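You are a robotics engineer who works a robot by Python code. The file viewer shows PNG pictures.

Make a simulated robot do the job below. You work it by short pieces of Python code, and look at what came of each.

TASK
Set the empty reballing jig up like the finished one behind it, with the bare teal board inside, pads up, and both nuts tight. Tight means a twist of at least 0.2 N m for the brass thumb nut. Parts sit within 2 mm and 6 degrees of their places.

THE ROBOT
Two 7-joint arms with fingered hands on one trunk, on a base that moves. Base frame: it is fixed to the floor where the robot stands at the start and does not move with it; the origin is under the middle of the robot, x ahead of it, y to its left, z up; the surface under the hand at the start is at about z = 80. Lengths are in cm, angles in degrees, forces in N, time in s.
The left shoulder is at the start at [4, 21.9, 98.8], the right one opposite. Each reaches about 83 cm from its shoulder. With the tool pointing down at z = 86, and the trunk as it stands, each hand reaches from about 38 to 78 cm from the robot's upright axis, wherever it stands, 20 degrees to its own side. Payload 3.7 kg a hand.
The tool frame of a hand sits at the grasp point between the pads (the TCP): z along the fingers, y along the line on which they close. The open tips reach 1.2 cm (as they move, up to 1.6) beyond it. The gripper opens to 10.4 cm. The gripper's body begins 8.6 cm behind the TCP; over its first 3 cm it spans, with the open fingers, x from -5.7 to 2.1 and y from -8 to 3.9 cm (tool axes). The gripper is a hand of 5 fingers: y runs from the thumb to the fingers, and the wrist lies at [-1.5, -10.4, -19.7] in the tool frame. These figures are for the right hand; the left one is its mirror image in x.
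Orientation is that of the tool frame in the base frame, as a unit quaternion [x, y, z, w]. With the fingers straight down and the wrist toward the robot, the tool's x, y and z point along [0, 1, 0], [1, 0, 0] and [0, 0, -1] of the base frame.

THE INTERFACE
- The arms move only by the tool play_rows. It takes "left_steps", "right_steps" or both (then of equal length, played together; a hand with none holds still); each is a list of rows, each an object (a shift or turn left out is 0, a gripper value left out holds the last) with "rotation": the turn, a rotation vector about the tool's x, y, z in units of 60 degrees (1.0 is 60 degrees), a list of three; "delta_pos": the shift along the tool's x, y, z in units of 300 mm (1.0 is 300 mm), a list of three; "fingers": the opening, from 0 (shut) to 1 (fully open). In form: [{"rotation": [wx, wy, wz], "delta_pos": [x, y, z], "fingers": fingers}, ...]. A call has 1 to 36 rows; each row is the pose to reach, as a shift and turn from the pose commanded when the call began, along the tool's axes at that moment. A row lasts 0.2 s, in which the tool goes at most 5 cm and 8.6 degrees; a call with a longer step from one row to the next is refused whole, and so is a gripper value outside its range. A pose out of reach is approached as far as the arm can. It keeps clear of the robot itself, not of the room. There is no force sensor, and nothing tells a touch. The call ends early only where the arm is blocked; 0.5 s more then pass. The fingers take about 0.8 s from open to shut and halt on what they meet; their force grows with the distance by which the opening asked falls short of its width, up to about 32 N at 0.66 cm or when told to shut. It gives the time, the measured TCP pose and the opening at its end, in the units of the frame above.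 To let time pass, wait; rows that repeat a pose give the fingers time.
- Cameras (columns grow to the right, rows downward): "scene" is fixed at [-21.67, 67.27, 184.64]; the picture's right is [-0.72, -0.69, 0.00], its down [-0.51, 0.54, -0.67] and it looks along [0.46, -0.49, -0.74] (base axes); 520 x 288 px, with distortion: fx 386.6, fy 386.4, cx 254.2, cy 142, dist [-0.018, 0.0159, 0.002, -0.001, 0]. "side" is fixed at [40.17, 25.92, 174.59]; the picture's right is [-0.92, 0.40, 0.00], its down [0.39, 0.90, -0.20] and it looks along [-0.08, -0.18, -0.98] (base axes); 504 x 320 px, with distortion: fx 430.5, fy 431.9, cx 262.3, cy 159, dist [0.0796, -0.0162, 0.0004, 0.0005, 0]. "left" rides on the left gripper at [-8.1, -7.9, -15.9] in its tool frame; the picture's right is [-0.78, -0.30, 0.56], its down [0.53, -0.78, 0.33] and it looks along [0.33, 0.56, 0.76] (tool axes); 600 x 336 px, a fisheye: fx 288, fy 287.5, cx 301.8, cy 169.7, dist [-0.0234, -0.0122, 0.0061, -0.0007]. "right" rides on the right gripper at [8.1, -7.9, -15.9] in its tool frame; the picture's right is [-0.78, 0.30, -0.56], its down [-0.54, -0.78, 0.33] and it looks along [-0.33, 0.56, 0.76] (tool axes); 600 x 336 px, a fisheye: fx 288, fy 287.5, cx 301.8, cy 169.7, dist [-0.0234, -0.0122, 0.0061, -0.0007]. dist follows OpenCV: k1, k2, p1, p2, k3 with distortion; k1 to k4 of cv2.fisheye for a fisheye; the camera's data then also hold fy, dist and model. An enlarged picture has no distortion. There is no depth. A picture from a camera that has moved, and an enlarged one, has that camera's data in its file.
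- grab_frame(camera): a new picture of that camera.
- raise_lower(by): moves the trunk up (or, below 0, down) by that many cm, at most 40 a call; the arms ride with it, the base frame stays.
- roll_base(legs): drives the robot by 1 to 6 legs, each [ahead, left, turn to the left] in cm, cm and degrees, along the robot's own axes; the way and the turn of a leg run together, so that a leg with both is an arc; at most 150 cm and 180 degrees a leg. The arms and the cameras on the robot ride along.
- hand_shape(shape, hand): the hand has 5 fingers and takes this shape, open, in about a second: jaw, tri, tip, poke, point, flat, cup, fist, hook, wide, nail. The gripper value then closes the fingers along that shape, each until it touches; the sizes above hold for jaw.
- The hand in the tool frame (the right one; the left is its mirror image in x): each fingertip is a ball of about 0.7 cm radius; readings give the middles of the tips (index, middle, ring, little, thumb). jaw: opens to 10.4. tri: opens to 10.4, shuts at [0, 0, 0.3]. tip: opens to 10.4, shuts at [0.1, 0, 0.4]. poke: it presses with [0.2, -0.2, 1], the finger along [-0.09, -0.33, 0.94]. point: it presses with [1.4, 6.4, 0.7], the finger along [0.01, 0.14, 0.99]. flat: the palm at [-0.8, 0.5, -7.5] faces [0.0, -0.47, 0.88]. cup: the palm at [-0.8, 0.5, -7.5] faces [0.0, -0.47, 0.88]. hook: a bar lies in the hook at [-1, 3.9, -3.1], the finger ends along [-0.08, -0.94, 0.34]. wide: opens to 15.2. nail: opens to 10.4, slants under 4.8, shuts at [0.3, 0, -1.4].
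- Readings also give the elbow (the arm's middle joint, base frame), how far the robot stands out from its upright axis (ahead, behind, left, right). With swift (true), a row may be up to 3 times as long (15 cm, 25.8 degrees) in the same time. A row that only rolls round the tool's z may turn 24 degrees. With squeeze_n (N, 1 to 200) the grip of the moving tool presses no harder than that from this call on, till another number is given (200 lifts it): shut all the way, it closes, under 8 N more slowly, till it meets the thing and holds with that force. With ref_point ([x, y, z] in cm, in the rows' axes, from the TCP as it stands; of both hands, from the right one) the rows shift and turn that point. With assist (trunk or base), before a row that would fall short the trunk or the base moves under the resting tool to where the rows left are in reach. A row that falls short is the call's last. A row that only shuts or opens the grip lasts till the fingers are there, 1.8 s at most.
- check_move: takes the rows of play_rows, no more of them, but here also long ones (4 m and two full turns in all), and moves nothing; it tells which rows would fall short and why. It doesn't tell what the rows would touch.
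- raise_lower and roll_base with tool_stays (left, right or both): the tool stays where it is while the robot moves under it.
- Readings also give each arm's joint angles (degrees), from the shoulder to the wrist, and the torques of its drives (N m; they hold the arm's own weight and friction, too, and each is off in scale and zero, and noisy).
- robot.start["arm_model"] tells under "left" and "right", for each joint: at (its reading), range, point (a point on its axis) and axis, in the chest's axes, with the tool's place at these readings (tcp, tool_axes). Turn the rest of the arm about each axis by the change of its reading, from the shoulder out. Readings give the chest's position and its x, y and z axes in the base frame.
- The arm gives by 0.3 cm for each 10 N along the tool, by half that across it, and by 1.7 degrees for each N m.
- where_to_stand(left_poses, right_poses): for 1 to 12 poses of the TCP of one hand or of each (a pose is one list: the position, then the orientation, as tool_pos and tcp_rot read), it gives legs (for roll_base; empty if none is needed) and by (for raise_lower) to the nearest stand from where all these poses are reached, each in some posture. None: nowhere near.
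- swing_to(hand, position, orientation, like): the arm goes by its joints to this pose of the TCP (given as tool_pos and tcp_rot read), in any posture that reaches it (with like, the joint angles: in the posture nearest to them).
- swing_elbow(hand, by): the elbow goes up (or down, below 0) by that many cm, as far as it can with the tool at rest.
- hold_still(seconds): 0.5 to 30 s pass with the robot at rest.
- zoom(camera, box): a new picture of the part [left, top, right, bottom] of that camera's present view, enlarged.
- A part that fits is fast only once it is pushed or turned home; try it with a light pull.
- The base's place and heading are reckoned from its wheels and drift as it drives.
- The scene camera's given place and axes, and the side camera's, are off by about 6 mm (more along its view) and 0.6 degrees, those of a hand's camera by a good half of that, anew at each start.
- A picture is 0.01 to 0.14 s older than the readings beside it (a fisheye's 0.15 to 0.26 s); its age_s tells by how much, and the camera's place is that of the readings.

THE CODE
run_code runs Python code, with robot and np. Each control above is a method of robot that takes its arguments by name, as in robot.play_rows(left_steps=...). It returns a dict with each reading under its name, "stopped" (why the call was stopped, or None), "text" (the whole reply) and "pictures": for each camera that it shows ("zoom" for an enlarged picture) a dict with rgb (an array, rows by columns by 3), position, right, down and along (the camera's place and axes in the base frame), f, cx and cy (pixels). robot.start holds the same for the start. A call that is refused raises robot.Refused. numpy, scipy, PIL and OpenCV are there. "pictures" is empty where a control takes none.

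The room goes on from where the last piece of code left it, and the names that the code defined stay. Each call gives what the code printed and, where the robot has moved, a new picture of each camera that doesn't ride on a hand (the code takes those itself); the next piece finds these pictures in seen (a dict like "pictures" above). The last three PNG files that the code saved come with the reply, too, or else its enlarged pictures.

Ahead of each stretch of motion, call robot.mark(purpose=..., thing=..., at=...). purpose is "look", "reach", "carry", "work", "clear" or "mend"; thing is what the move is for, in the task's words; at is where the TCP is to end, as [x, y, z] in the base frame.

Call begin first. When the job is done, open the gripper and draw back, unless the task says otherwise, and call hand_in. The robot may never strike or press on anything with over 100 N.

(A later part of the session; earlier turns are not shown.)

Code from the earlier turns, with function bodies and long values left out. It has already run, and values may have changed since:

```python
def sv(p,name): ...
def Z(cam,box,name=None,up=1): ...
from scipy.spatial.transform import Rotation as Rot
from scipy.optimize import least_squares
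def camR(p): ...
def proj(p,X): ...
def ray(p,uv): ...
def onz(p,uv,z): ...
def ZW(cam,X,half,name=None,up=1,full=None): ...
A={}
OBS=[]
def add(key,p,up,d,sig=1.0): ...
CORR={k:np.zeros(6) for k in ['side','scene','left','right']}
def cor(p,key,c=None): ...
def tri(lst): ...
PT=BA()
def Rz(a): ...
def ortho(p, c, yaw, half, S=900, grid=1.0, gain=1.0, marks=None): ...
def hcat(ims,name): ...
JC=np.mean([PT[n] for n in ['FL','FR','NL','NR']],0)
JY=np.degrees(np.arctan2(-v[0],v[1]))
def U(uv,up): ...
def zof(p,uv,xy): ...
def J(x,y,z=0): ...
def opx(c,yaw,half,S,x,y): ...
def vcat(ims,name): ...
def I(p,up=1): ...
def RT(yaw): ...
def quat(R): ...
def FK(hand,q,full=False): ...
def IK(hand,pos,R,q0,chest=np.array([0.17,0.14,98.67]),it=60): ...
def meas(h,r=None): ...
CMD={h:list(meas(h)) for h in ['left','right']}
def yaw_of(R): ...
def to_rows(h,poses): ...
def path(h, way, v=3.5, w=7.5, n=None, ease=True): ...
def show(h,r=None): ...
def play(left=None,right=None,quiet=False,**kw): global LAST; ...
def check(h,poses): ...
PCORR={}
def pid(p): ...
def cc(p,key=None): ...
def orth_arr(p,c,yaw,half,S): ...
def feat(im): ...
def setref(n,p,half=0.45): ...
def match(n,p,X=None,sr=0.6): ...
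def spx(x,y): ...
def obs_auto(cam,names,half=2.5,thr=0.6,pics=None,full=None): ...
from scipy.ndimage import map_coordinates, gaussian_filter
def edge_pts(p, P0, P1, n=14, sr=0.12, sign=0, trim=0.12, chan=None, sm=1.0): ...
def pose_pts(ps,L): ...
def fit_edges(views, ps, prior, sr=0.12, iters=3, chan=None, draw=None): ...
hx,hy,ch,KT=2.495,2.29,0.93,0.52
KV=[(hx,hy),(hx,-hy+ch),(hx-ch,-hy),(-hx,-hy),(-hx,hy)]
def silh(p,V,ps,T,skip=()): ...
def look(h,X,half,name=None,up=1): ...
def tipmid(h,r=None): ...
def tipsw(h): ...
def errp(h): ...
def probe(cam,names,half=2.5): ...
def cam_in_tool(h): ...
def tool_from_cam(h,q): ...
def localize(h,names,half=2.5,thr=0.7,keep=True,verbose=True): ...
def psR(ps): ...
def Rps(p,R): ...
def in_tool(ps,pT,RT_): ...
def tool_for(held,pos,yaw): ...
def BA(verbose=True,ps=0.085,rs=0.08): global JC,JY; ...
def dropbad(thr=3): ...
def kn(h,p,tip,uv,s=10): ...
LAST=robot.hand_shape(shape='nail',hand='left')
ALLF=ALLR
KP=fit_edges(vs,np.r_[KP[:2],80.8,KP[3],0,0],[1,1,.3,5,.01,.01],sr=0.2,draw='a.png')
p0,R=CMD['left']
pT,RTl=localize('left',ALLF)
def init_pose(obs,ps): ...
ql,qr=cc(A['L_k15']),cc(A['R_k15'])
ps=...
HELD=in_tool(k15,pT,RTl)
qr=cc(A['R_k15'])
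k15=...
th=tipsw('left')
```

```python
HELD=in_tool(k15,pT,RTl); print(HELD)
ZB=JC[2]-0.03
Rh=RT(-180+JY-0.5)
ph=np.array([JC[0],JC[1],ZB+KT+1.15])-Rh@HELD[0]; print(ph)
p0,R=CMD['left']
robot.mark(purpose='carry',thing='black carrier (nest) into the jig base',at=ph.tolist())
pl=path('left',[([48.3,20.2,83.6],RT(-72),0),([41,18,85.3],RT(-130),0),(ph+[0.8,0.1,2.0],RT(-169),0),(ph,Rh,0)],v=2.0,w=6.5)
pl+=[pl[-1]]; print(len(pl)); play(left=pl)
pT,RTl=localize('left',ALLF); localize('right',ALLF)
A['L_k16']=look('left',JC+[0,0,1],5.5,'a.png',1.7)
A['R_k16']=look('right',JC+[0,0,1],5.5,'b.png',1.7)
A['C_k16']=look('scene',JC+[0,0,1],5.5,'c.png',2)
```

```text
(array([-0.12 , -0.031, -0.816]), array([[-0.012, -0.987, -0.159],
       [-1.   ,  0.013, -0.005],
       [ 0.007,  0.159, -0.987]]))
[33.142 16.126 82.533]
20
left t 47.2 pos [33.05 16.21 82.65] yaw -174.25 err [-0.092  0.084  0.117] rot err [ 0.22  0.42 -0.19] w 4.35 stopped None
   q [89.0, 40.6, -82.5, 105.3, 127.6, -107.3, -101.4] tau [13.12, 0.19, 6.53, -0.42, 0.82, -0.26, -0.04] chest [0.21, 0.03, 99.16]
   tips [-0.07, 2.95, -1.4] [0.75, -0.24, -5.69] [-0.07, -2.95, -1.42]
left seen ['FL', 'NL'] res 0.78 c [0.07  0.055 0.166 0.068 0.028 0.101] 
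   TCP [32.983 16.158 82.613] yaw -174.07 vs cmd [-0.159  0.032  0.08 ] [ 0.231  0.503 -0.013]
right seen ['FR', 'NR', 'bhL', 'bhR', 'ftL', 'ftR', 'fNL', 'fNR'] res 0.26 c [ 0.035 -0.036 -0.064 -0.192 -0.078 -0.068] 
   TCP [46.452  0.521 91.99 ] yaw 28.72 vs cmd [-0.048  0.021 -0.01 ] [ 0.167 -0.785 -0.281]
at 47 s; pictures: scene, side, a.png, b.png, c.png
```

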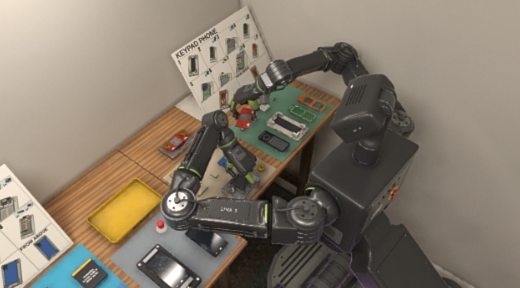

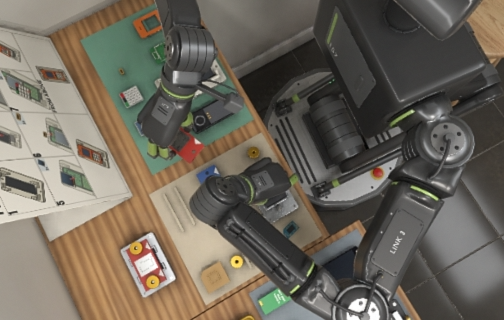

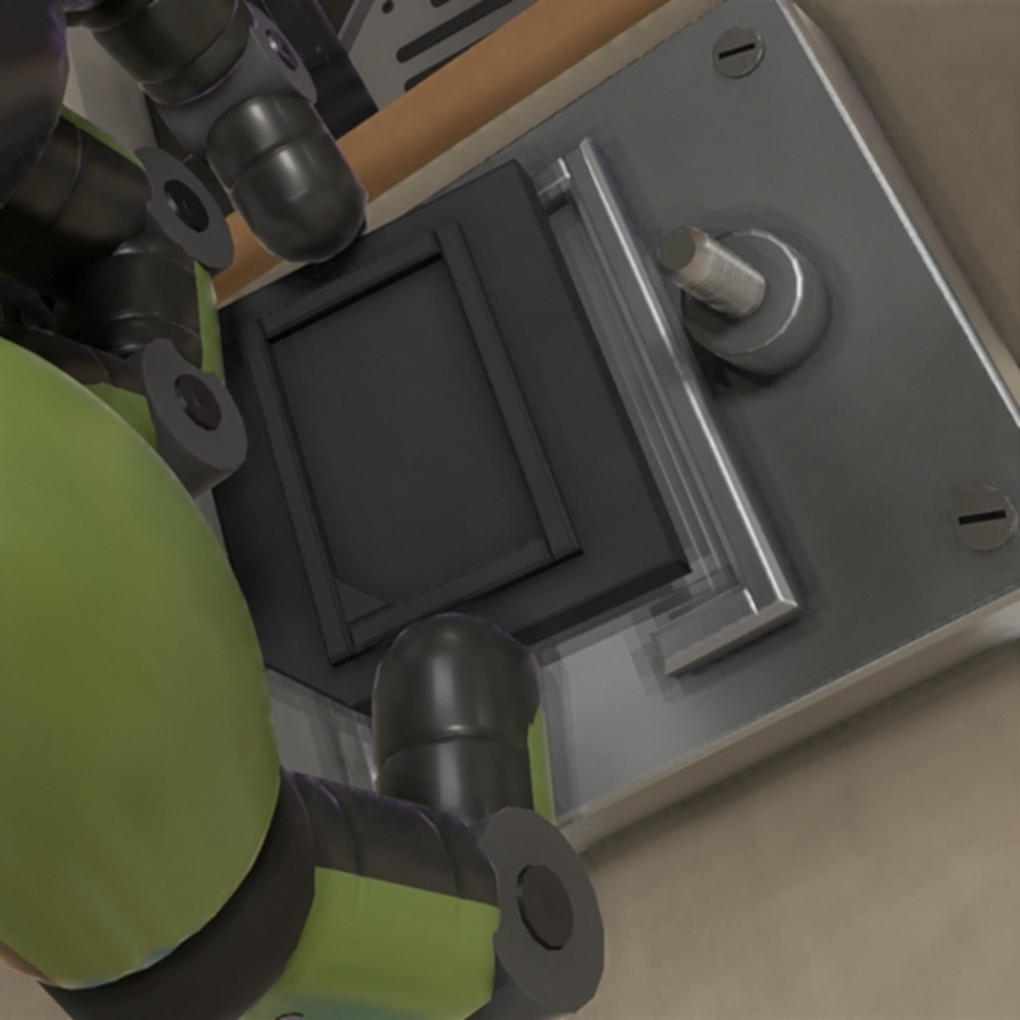

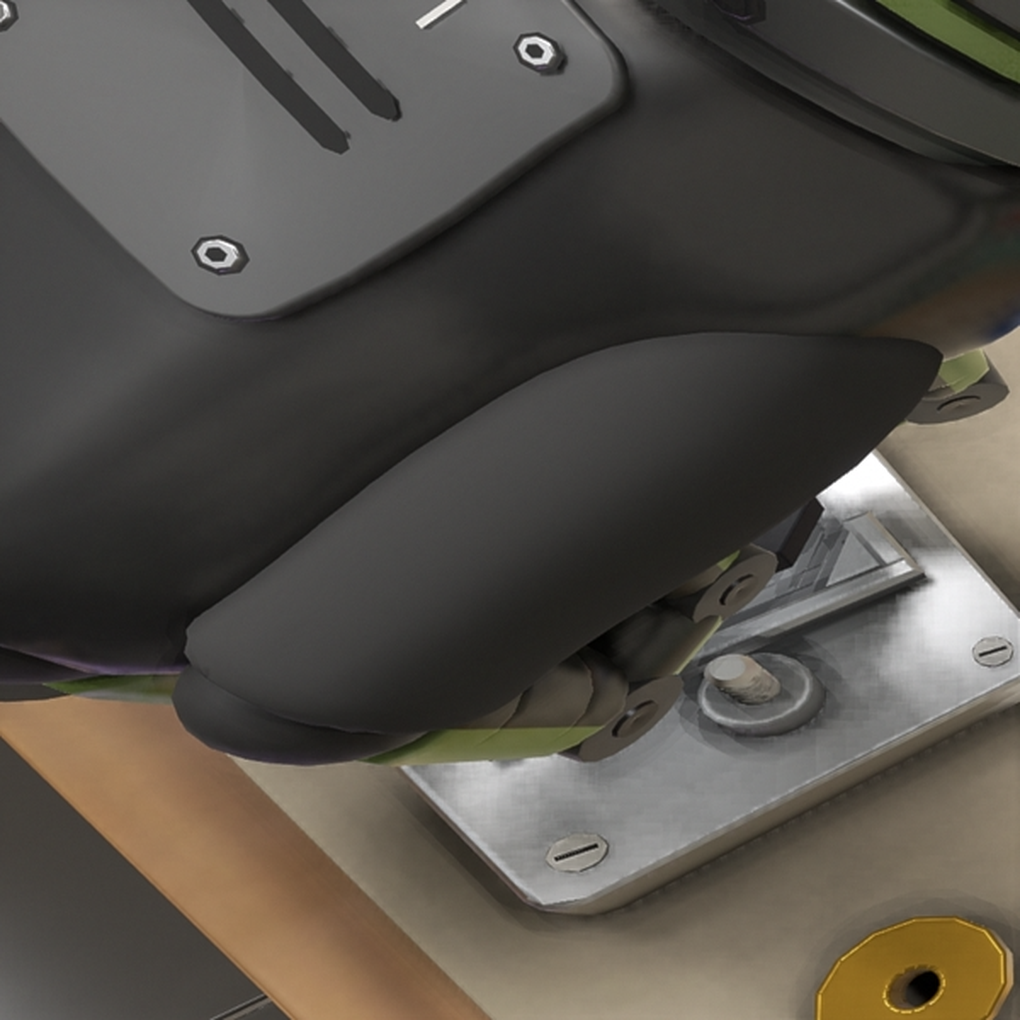

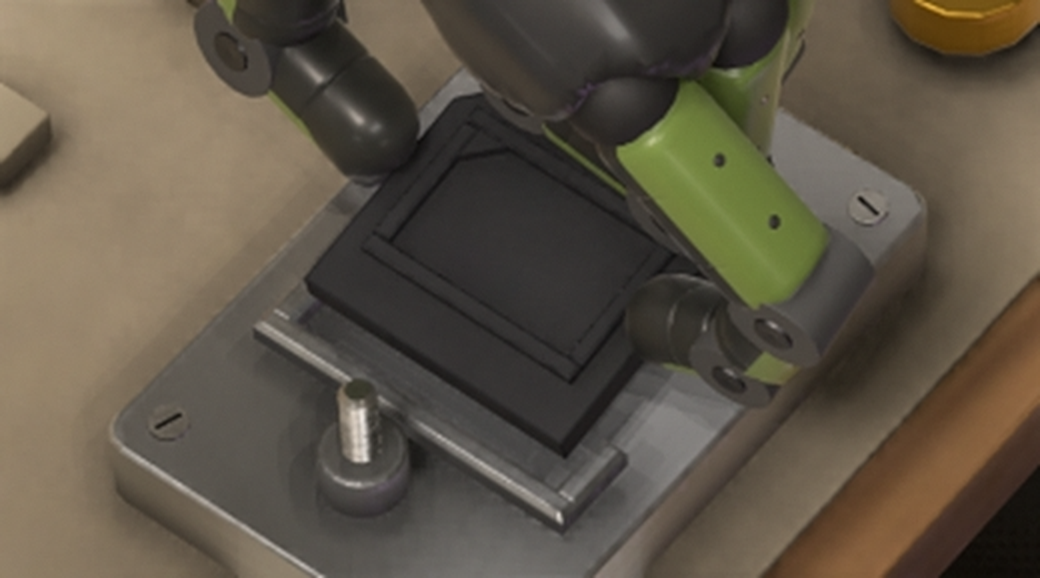

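```python
add('left',A['L_k9'],1.7,dict(sL=(659,272)),1.0); add('left',A['L_k16'],1.7,dict(sL=(678,250)),1.0)
add('scene',A['C_base'],2.4,dict(sL=(464,406),sR=(774,88)),1.5); add('right',A['R_k16'],1.7,dict(sR=(728,665)),1.0)
add('left',A['L_base'],1.7,dict(sL=(250,513),sR=(553,369)),1.0); add('right',A['R_base'],1.7,dict(sL=(177,407),sR=(546,402)),1.0)
obs_auto('left',['bd'],thr=0.5)
dropbad(); BA(verbose=False)
def toJ(X): return Rz(JY).T@(np.array(X)-JC)
print(toJ(PT['sL']),toJ(PT['sR']))
ql,qr,qc=cc(A['L_k16']),cc(A['R_k16']),cc(A['C_k16'])
ps=init_pose([(ql,(-hx,hy,0),U((514,159),1.7)),(ql,(hx,hy,-KT),U((690,571),1.7)),(qc,(hx,hy,0),U((305,277),2)),(qc,(-hx,hy,-KT),U((565,457),2)),(qr,(hx,-hy+ch,0),U((815,497),1.7))],np.r_[JC[:2],83.2,JY,-9,0])
k16=fit_edges([(ql,silh(ql,KV,ps,KT,skip=(2,))),(qc,silh(qc,KV,ps,KT,skip=(2,))),(qr,silh(qr,KV,ps,KT,skip=(0,2,3,4)))],ps,[1,1,1,5,10,10],sr=0.08,draw='a.png')
print(toJ(k16[:3]),k16[3]-JY)
for v in KV: print(toJ(pose_pts(k16,[(*v,-KT)])[0]))
```

```text
left bd 0.69 [0.015 0.004 0.   ]
drop left FL 3.0205019452117607
drop left bd 3.136585132367722
rms 0.3129182279460008
side [ 0.358 -0.026  0.372 -0.032 -0.174  0.219]
scene [ 0.117 -0.137  0.268  0.078  0.032 -0.197]
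left [ 0.062 -0.193 -0.423 -0.141  0.122  0.167]
right [-0.008 -0.129  0.614  0.041 -0.098 -0.037]
JC [33.175 16.252 81.7  ] 6.440175290772221 9.602096250443406 5.972813354855446
[-0.009  3.838  2.225] [-0.016 -3.764  2.228]
init [33.063 16.215 83.389  6.14  -8.724 -0.627] 1.2928023966211413
fit [33.061 16.238 83.439  6.163 -9.234 -0.295] n 99 med res mm 0.09
[-0.114 -0.001  1.739] -0.2771833625774329
[2.395 2.165 0.871]
[ 2.376 -1.437  1.457]
[ 1.441 -2.351  1.601]
[-2.619 -2.333  1.581]
[-2.595  2.187  0.846]
at 47 s; pictures: none, as the robot has not moved
```

```python
p0,R=CMD['left']
d=Rz(JY)@np.array([0.114,0.05,0]); R2=Rz(0.28)@R
p1=p0+d
robot.mark(purpose='carry',thing='black carrier (nest) into the jig base',at=(p1-[0,0,1.28]).tolist())
play(left=[(p1-[0,0,z],R2,0.0) for z in (0.2,0.5,0.8,1.05,1.28,1.28)])
A['L_k17']=look('left',JC+[0,0,0.5],5.5,'a.png',1.7)
A['C_k17']=look('scene',JC+[0,0,0.5],5,'b.png',2.4)
A['R_k17']=look('right',J(2,-2.5,0),2.5,'c.png',1.2)
```

```text
left t 48.5 pos [33.21 16.25 81.46] yaw -174.16 err [-0.04   0.061  0.207] rot err [ 0.22  0.42 -0.39] w 4.35 stopped None
   q [89.1, 40.9, -84.7, 105.3, 126.8, -105.8, -102.9] tau [11.22, 0.68, 5.61, 0.62, 0.41, -0.26, -0.05] chest [0.21, 0.03, 98.84]
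   tips [-0.07, 2.95, -1.4] [0.75, -0.24, -5.69] [-0.07, -2.95, -1.42]
at 49 s; pictures: scene, side, a.png, b.png, c.png
```

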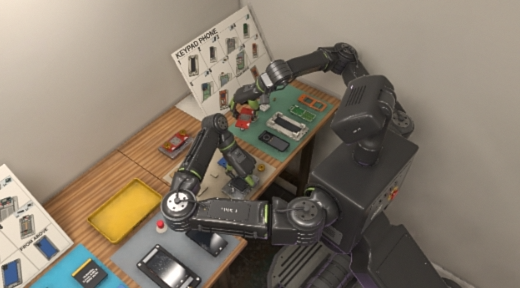

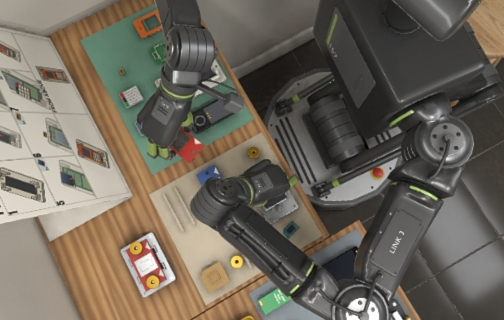

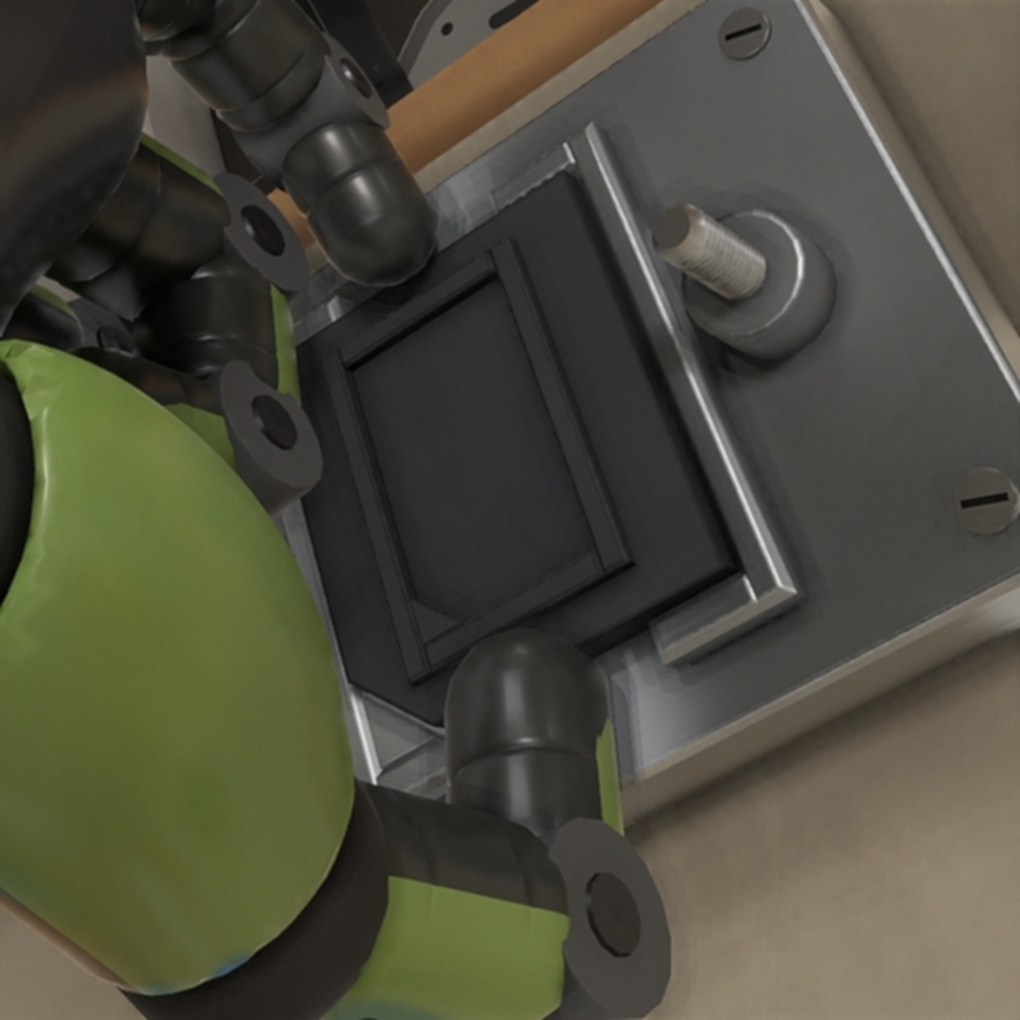

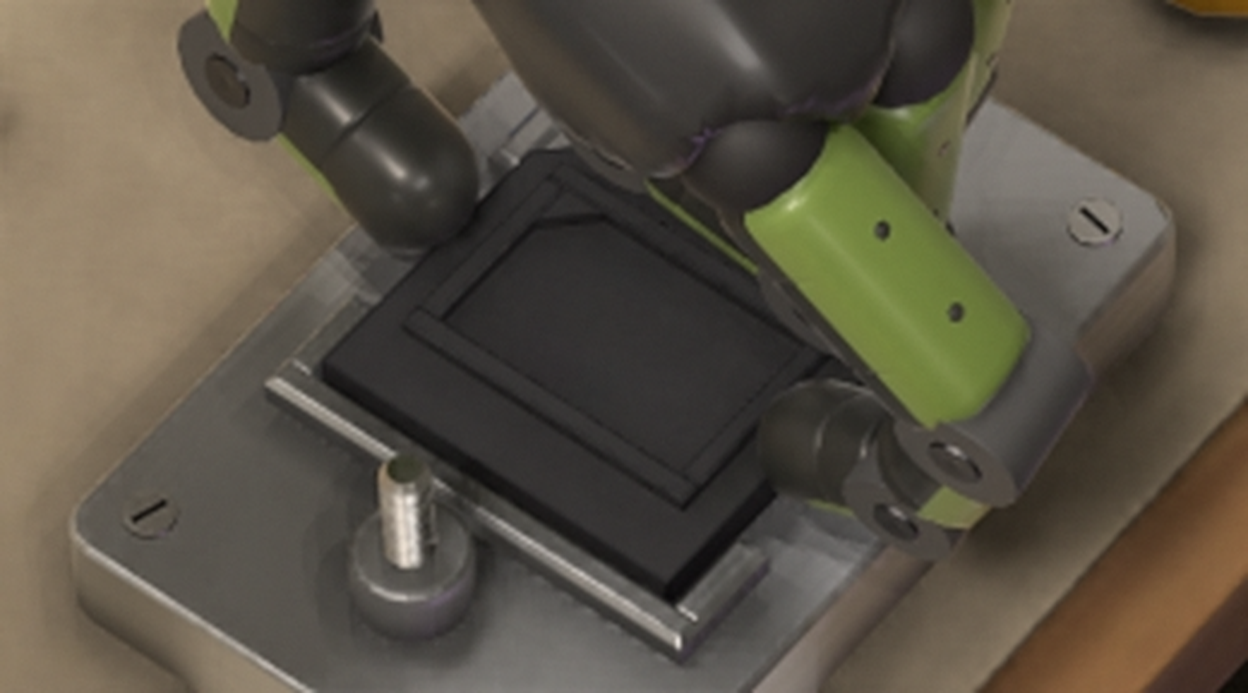

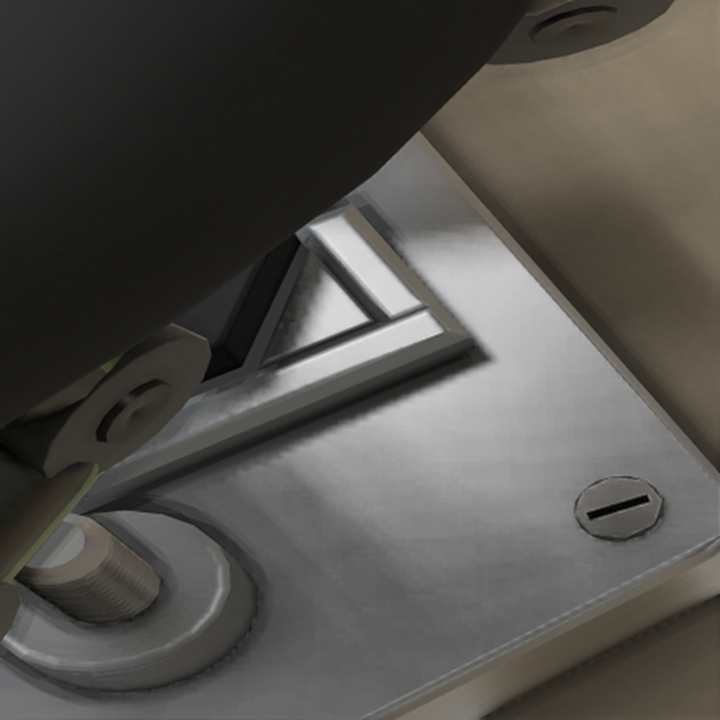

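```python
def loc_manual(h,p,up,d):
    add(h,p,up,d,1.0); ob=[o for o in OBS if pid(o[1])==pid(p)]
    def res(c): return np.r_[np.concatenate([(proj(cor(p_,h,CORR[h]+c),PT[n])[0]-uv)/s for _,p_,n,uv,s in ob]),c/np.array([.12,.12,.12,.1,.1,.1])]
    s=least_squares(res,np.zeros(6),loss='soft_l1'); PCORR[pid(p)]=s.x
    pT,R=tool_from_cam(h,cor(p,h,s.x)); print([o[2] for o in ob],s.fun[:-6],s.x,'\n TCP',pT,yaw_of(R),pT-CMD[h][0]); return pT,R
localize('left',ALLF)
pT,RTl=loc_manual('left',A['L_k17'],1.7,dict(sL=(671,228)))
ql,qc=cc(A['L_k17']),cc(A['C_k17'])
ps=init_pose([(ql,(-hx,hy,0),U((560,171),1.7)),(ql,(hx,hy,0),U((722,559),1.7)),(qc,(hx,hy,0),U((322,359),2.4)),(qc,(-hx,hy,0),U((667,574),2.4)),(ql,(hx-ch,-hy,0),U((349,682),1.7))],np.r_[JC[:2],82.2,JY,0,0])
print(toJ(ps[:3]),ps[3]-JY)
for v in KV: print(toJ(pose_pts(ps,[(*v,-KT)])[0]))
```

```text
left seen ['FL', 'NL', 'bd'] res 0.13 c [-0.095  0.088  0.055  0.014  0.03  -0.006] 
   TCP [33.148 16.254 81.378] yaw -174.02 vs cmd [-0.102  0.065  0.125] [ 0.179  0.442 -0.247]
['FL', 'NL', 'bd', 'sL'] [ 0.036  0.217 -0.267 -0.054 -0.174  0.178  0.75  -0.732] [-0.088  0.084  0.059  0.019  0.043 -0.019] 
 TCP [33.144 16.254 81.375] -174.02440871062922 [-0.105  0.066  0.122]
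init [33.209 16.32  82.27   7.131  0.342 -0.956] 2.5441974854593354
[0.042 0.064 0.57 ] 0.6911482810821772
[2.517 2.387 0.105]
[ 2.561 -1.263  0.083]
[ 1.643 -2.204  0.062]
[-2.416 -2.252 -0.005]
[-2.472  2.327  0.022]
at 49 s; pictures: 564_zoom.png, 565_zoom.png, 566_zoom.png
```

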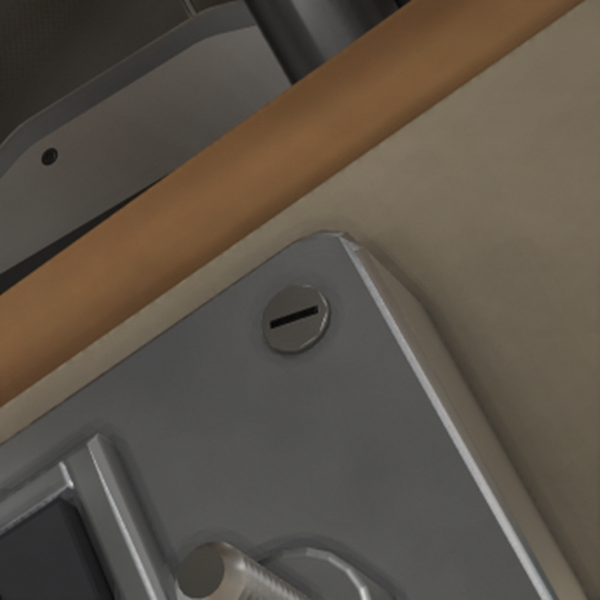

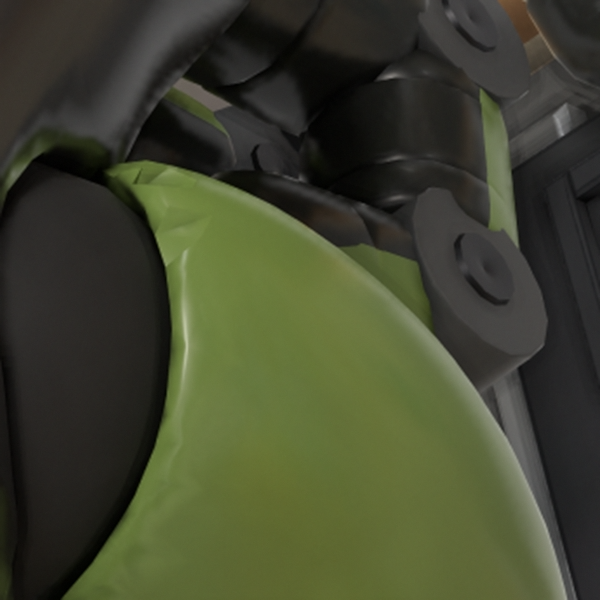

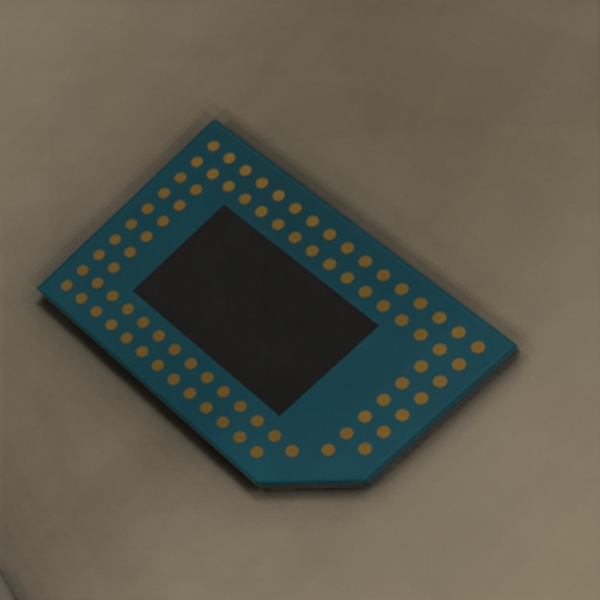

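```python
def toT(X,pT,R): return R.T@(np.array(X)-pT)
p12,R12=tool_from_cam('left',cor(A['L_k12'],'left',PCORR[pid(A['L_k12'])]))
for n,a,b in [('mid PIP',(155,143),(892,567)),('mid DIP',(237,400),(612,360))]:
    print(n,toT(tri([(cc(A['L_k12']),U(a,1.7)),(cc(A['R_k12']),U(b,1.7))]),p12,R12))
p16,R16=tool_from_cam('left',cor(A['L_k16'],'left',PCORR[pid(A['L_k16'])]))
q=cc(A['R_k16'])
for n,uv in [('lit PIP',(632,721)),('lit DIP',(737,590)),('lit PIP edge',(680,680)),('lit DIP edge',(775,560))]:
    o=toT(q['position'],p16,R16); d=R16.T@ray(q,U(uv,1.7))
    print(n,[o+d*(x-o[0])/d[0] for x in (4.2,4.6,5.0)])
print(LAST['left_fingertips'])
# board pose
BV=[(1.695,1.097),(1.695,-0.5),(1.095,-1.097),(-1.695,-1.097),(-1.695,1.097)]; BT=0.16
A['L_b2']=look('left',PT['bd'],2.5)
vs=[(cc(A[k]),silh(cc(A[k]),BV,np.r_[PT['bd'],20,0,0],BT)) for k in ['L_b2','S_b','L_b']]
BP=fit_edges(vs,np.r_[PT['bd'],20,0,0],[1,1,.1,5,.01,.01],sr=0.1,chan=(1,0,0),draw='a.png')
print('stud in tool at board',toT(PT['sL'],np.r_[BP[:2],79.7],RT(BP[3]-180)))
```

```text
mid PIP [ 0.374  3.193 -2.953]
mid DIP [ 0.205  0.314 -3.042]
lit PIP [array([ 4.2  ,  0.961, -2.187]), array([ 4.6  ,  0.848, -3.29 ]), array([ 5.   ,  0.734, -4.392])]
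lit DIP [array([ 4.2  , -1.004, -5.329]), array([ 4.6  , -1.021, -6.277]), array([ 5.   , -1.039, -7.226])]
lit PIP edge [array([ 4.2  ,  0.212, -2.989]), array([ 4.6  ,  0.135, -4.052]), array([ 5.   ,  0.058, -5.115])]
lit DIP edge [array([ 4.2  , -1.528, -5.824]), array([ 4.6  , -1.52 , -6.749]), array([ 5.   , -1.512, -7.674])]
[[-0.07, 2.95, -1.4], [0.75, -0.24, -5.69], [2.51, -0.52, -6.37], [3.64, -0.59, -6.93], [-0.07, -2.95, -1.42]]
fit [32.396 24.909 80.425 19.734  0.     0.   ] n 210 med res mm 0.10
stud in tool at board [ 4.674  1.316 -4.225]
at 49 s; pictures: none, as the robot has not moved
```

```python
p0,R=CMD['left']
CMD['left'][0]=p0=p0+np.array([-0.12,0.04,0.03])  # relabel to the camera's measure
def tiltR(yaw,a):  # lean about the pinch axis; +a lifts the curled fingers' side
    return RT(yaw)@Rot.from_rotvec([0,np.radians(a),0]).as_matrix()
Rb=tiltR(BP[3]-180,10); print('x side rises',Rb[2,0])
NAIL=np.array([-0.1,-0.03,-0.6])
MAT=BP[2]-BT
pb=np.array([BP[0],BP[1],MAT])+Rz(BP[3])@np.array([0,0.05,0])-Rb@NAIL
print(pb)
robot.mark(purpose='clear',thing='black carrier (nest)',at=(p0+[0,0,2]).tolist())
p1=p0+Rz(JY)@np.array([-0.03,-0.04,0]); R1=Rz(-0.4)@R
play(left=[(p1,R1,0.0),(p1+[0,0,0.05],R1,0.46),(p1+[0,0,0.6],R1,0.46),(p1+[0,0,1.6],R1,0.46)])
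robot.mark(purpose='reach',thing='bare teal board',at=(pb+[0,0,2.2]).tolist())
pl=path('left',[(p1+[0,2,2.8],tiltR(-170,3),0.43),(pb+[0,-1,4.2],tiltR(-161,9),0.37),(pb+[0,0,2.2],Rb,0.35)],v=2.2); pl+=[pl[-1]]
play(left=pl)
pT,RTl=localize('left',ALLF); localize('right',ALLF)
A['L_b3']=look('left',BP[:3]+[0,0,1],4.5,'a.png',1.5)
A['R_b3']=look('right',PT['sL']+[0,1,0],4.5,'b.png',1.7)
A['R_k18']=look('right',JC,4.5); A['S_k18']=look('side',JC,4.5); A['L_k18']=look('left',JC,4.5)
hcat([I(A['R_k18']),I(A['S_k18'],1.6)],'c.png')
```

```text
x side rises 0.17364817766693033
[32.42  24.755 79.692]
left t 50.7 pos [33.22 16.13 82.81] yaw -174.16 err [ 0.116 -0.056 -0.073] rot err [0.22 0.42 0.01] w 4.8 stopped None
   q [90.3, 40.6, -83.5, 104.9, 128.4, -107.1, -101.9] tau [12.46, 0.47, 6.41, 0.06, 0.67, -0.11, -0.04] chest [0.21, 0.04, 98.83]
   tips [-0.09, 3.16, -1.41] [0.87, -0.4, -4.69] [-0.07, -3.25, -1.4]
left t 53.1 pos [32.59 24.69 81.98] yaw -160.39 err [ 0.17  -0.065  0.088] rot err [ 0.39  0.31 -0.13] w 3.67 stopped None
   q [85.9, 63.3, -79.6, 109.1, 128.7, -103.1, -110.9] tau [10.6, 0.1, 6.35, -0.11, 0.82, -0.15, 0.05] chest [0.13, -0.02, 99.04]
   tips [-0.16, 2.63, -1.29] [0.89, -0.42, -4.66] [-0.17, -2.59, -1.51]
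left seen ['FR'] res 0.04 c [ 0.032 -0.07   0.039 -0.025 -0.014 -0.002] 
   TCP [32.39  24.886 81.879] yaw -160.35 vs cmd [-0.029  0.131 -0.012] [ 0.303  0.455 -0.082]
right seen ['FL', 'FR', 'NL', 'NR', 'bhL', 'bhR', 'bd', 'ftL', 'ftR', 'fNL', 'fNR'] res 0.48 c [-0.109 -0.019 -0.003 -0.012  0.061 -0.021] 
   TCP [46.462  0.514 91.99 ] yaw 28.70 vs cmd [-0.038  0.014 -0.01 ] [ 0.073 -0.669 -0.298]
at 53 s; pictures: scene, side, a.png, b.png, c.png
```

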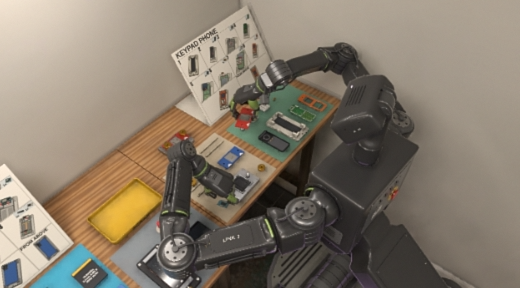

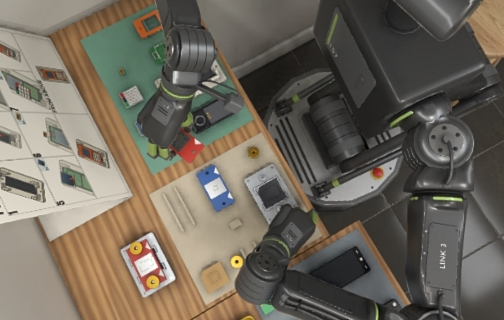

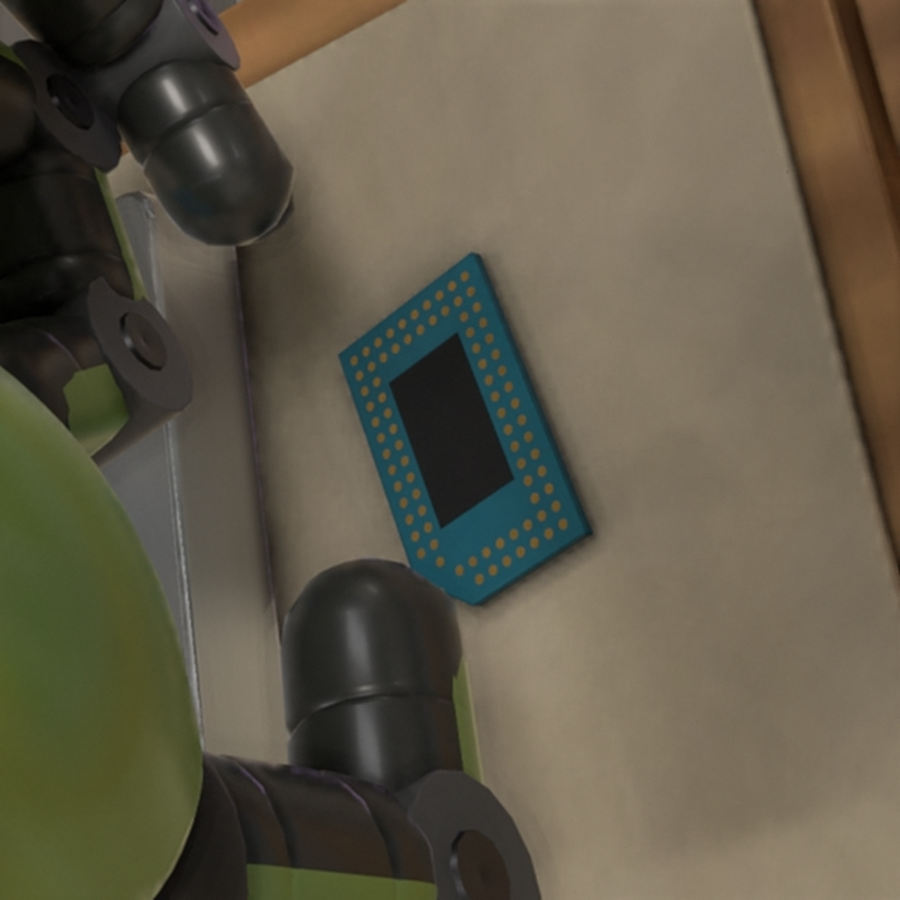

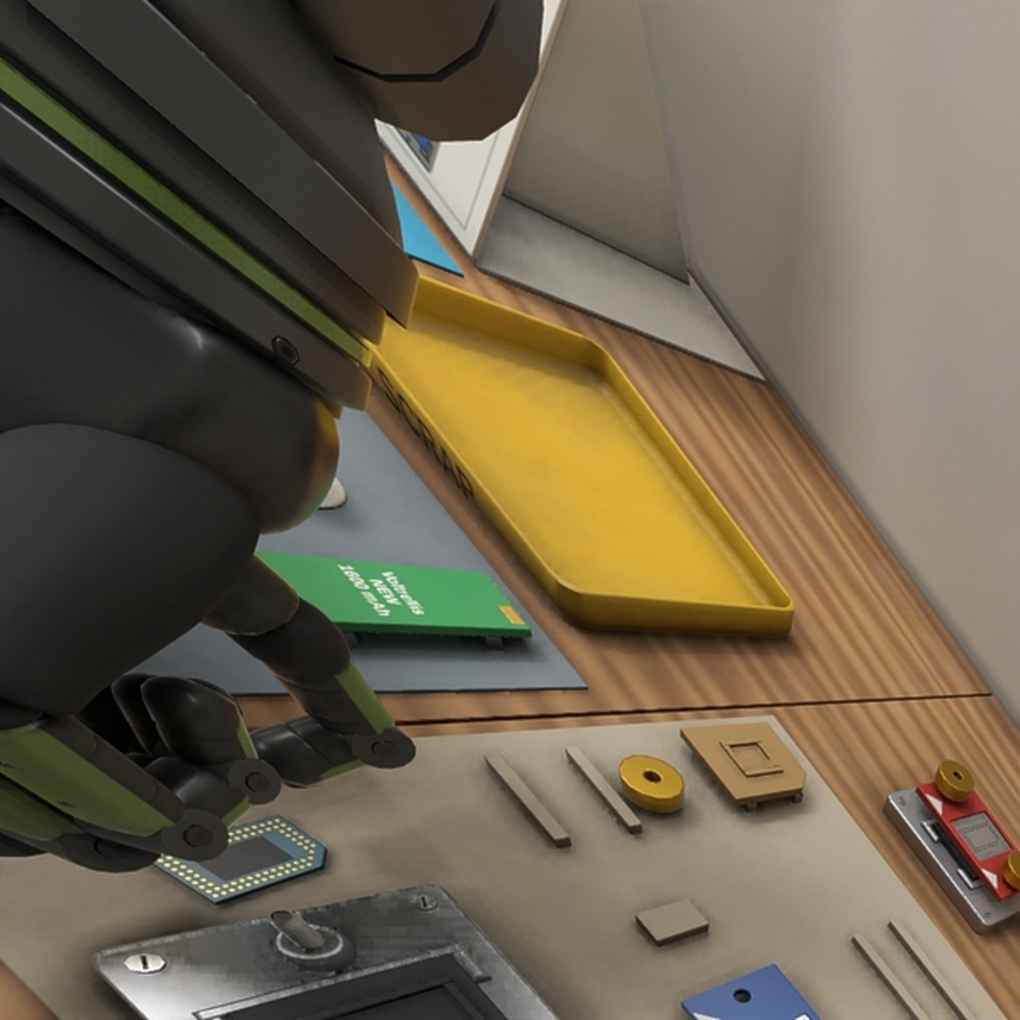

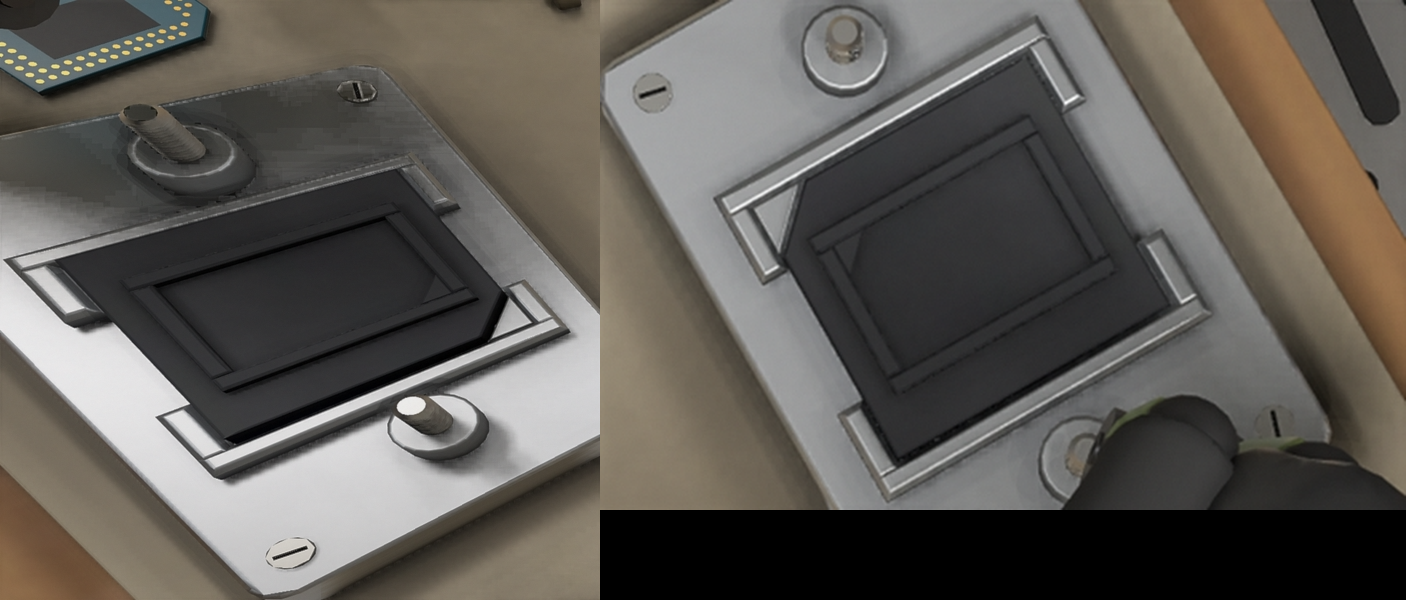

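```python
PADS=[]
for i in range(16):
    for j in range(10):
        if (i<2 or i>13 or j<2 or j>7) and not (i+(9-j)<3): PADS.append((1.5-0.2*i,0.9-0.2*j,0))
PADS=np.array(PADS)
def blobs(p):
    im=p['rgb'].astype(float); y=gaussian_filter(im[...,0]-im[...,2],0.8)
    k=max(2,p['f']*0.0022*1.0)
    return y
def fit_pads(views,ps,prior,iters=4):
    ps0=np.array(ps,float); ps=ps0.copy()
    det=[]
    for p in views:
        im=p['rgb'].astype(np.float32); y=(im[...,0]-im[...,2])/(im.sum(2)+30)
        s=0.045*p['f']/np.dot(ps[:3]-p['position'],p['along'])
        d=gaussian_filter(y,s*0.8)-gaussian_filter(y,s*2)
        from scipy.ndimage import maximum_filter
        m=(d==maximum_filter(d,int(2*s)|1))&(d>0.35*np.percentile(d,99.8)); ii,jj=np.nonzero(m[1:-1,1:-1]); ii+=1;jj+=1
        di=.5*(d[ii-1,jj]-d[ii+1,jj])/(d[ii-1,jj]-2*d[ii,jj]+d[ii+1,jj]); dj=.5*(d[ii,jj-1]-d[ii,jj+1])/(d[ii,jj-1]-2*d[ii,jj]+d[ii,jj+1])
        det.append((np.c_[jj+dj,ii+di],s))
    from scipy.spatial import cKDTree
    for it in range(iters):
        M=[]
        for p,(D,s) in zip(views,det):
            uv=proj(p,pose_pts(ps,PADS)); dd,ix=cKDTree(D).query(uv); ok=dd<s*(1.6 if it<2 else 0.7); M.append((p,PADS[ok],D[ix[ok]],s))
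        r=least_squares(lambda v:np.r_[np.concatenate([((proj(p,pose_pts(v,L))-D)/s*4).ravel() for p,L,D,s in M]),(v-ps0)/np.array(prior)],ps,loss='soft_l1'); ps=r.x
    print('pads',ps,[len(m[1]) for m in M],'res mm %.3f'%(np.sqrt(np.mean(r.fun[:-6]**2))*.45/4)); return ps
BP=fit_pads([cc(A['S_b']),cc(A['L_b2']),cc(A['R_k18'])][:2],BP,[1,1,.02,5,.01,.01])
q=cc(A['L_b3']); ps=init_pose([(q,(-1.5,0.9,0),U((465,275),1.5)),(q,(-1.5,-0.9,0),U((353,360),1.5)),(q,(1.5,0.9,0),U((563,524),1.5)),(q,(1.5,-0.3,0),U((479,579),1.5))],BP)
b3=fit_pads([q],ps,[1,1,1,5,5,5]); print(b3-BP)
qr,qs=cc(A['R_k18']),cc(A['S_k18'])
K18=fit_edges([(qr,[((*KV[i],0),(*KV[(i+1)%5],0)) for i in (0,3,4)]),(qs,[((*KV[i],0),(*KV[(i+1)%5],0)) for i in (0,1,2,3)])],np.r_[JC[:2],JC[2]+0.5,JY,0,0],[1,1,1,5,5,5],sr=0.1,draw='a.png')
print(toJ(K18[:3]),K18[3]-JY)
A['S_lf']=look('side',PT['sL']+[0,0.5,2],2.5); A['R_lf']=Z('right',[60,20,130,90]); A['R_lf']['cam']='right'
hcat([I(A['S_lf'],1.6),I(A['R_lf'],1.2)],'b.png')
```

```text
pads [32.396 24.918 80.41  19.891  0.    -0.   ] [82, 82] res mm 0.016
init [32.4   24.95  80.463 19.981 -0.426 -0.085] 0.15329834642972173
pads [32.384 24.892 80.391 19.946 -0.116  0.029] [82] res mm 0.014
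[-0.011 -0.026 -0.019  0.055 -0.116  0.03 ]
fit [33.206 16.157 82.336  5.883  3.617  0.127] n 93 med res mm 0.08
[ 0.02  -0.097  0.636] -0.5575919522880612
at 53 s; pictures: a.png, b.png
```

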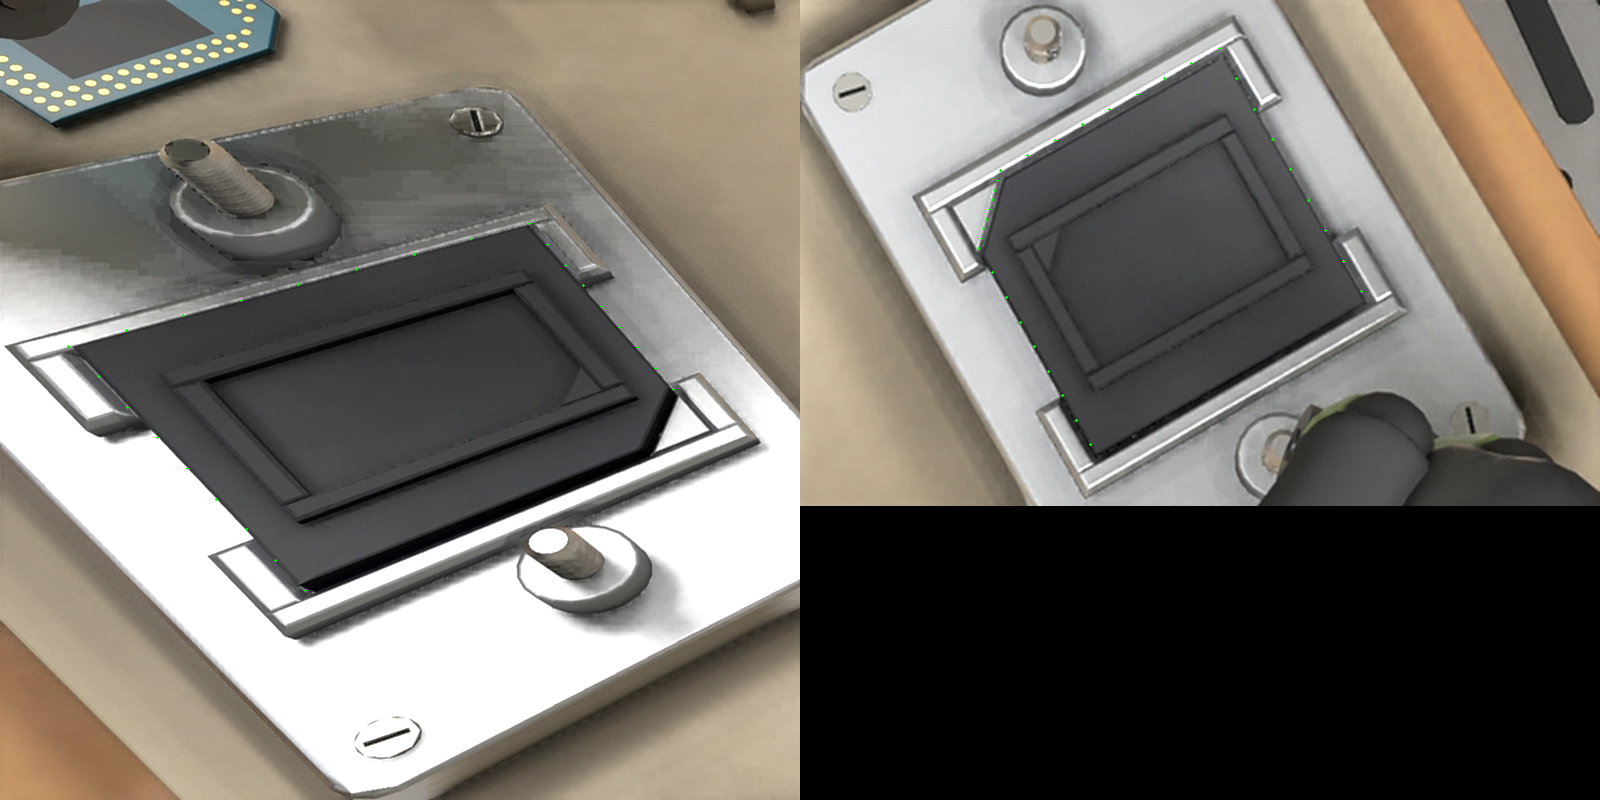

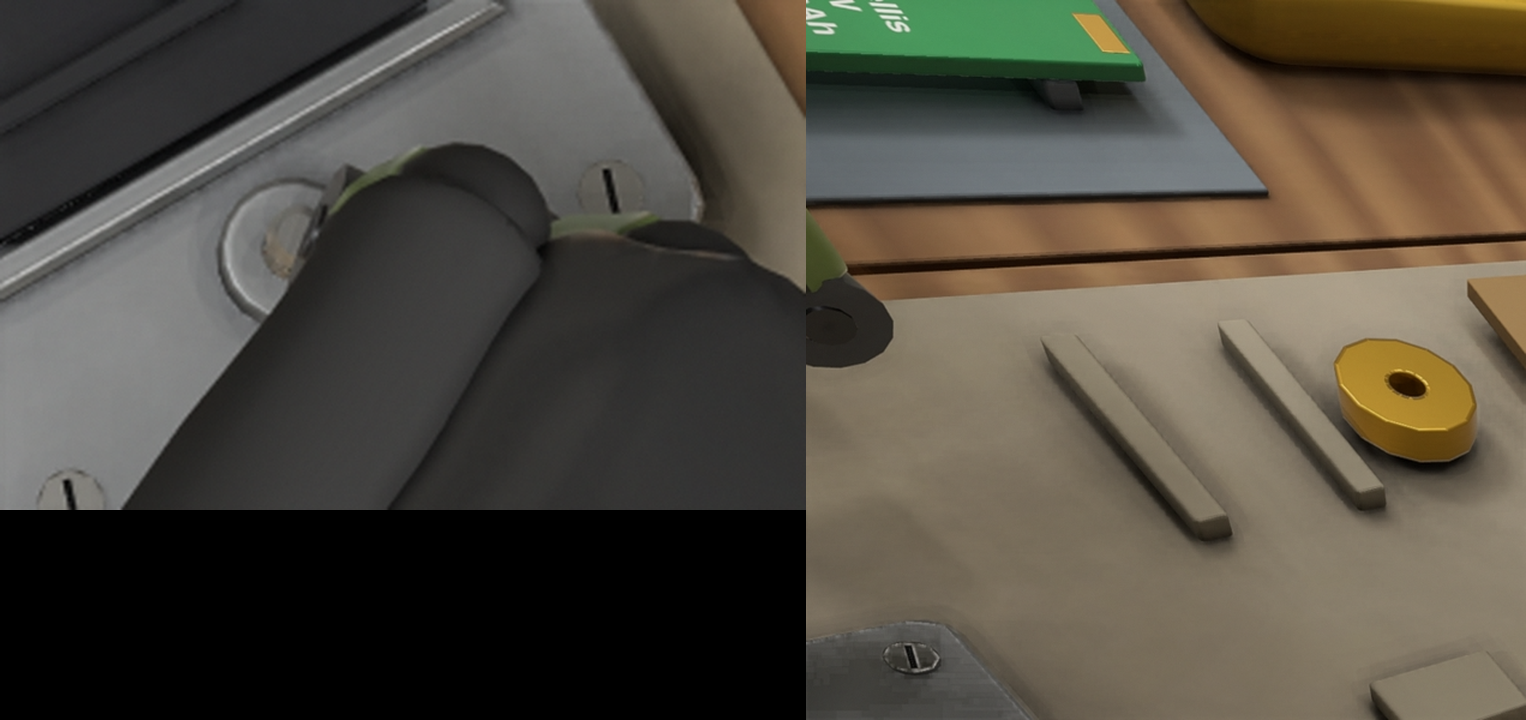

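```python
Xk=tri([(cc(A['S_lf']),U((319,217),1.6)),(cc(A['R_b3']),U((198,835),1.7))]); print('little PIP pin',Xk,toT(Xk,pT,RTl),'stud',PT['sL'])
PK=[(1.745,1.14),(1.745,-1.14),(-1.745,-1.14),(-1.745,1.14)]; RO=[(2.03,1.42),(2.03,-1.42),(-2.03,-1.42),(-2.03,1.42)]
hcat([ortho(q,JC+[0,0,0.5],JY,3.2,800,gain=1.8,marks=[KV]) for q in (qr,qs)],'a.png')
hcat([ortho(q,JC+[0,0,0.63],JY,2.4,800,gain=2.2,marks=[RO]) for q in (qr,qs)],'b.png')
```

```text
little PIP pin [32.806 20.199 87.392] [ 5.405  1.216 -4.673] stud [32.735 20.065 83.925]
at 53 s; pictures: a.png, b.png
```

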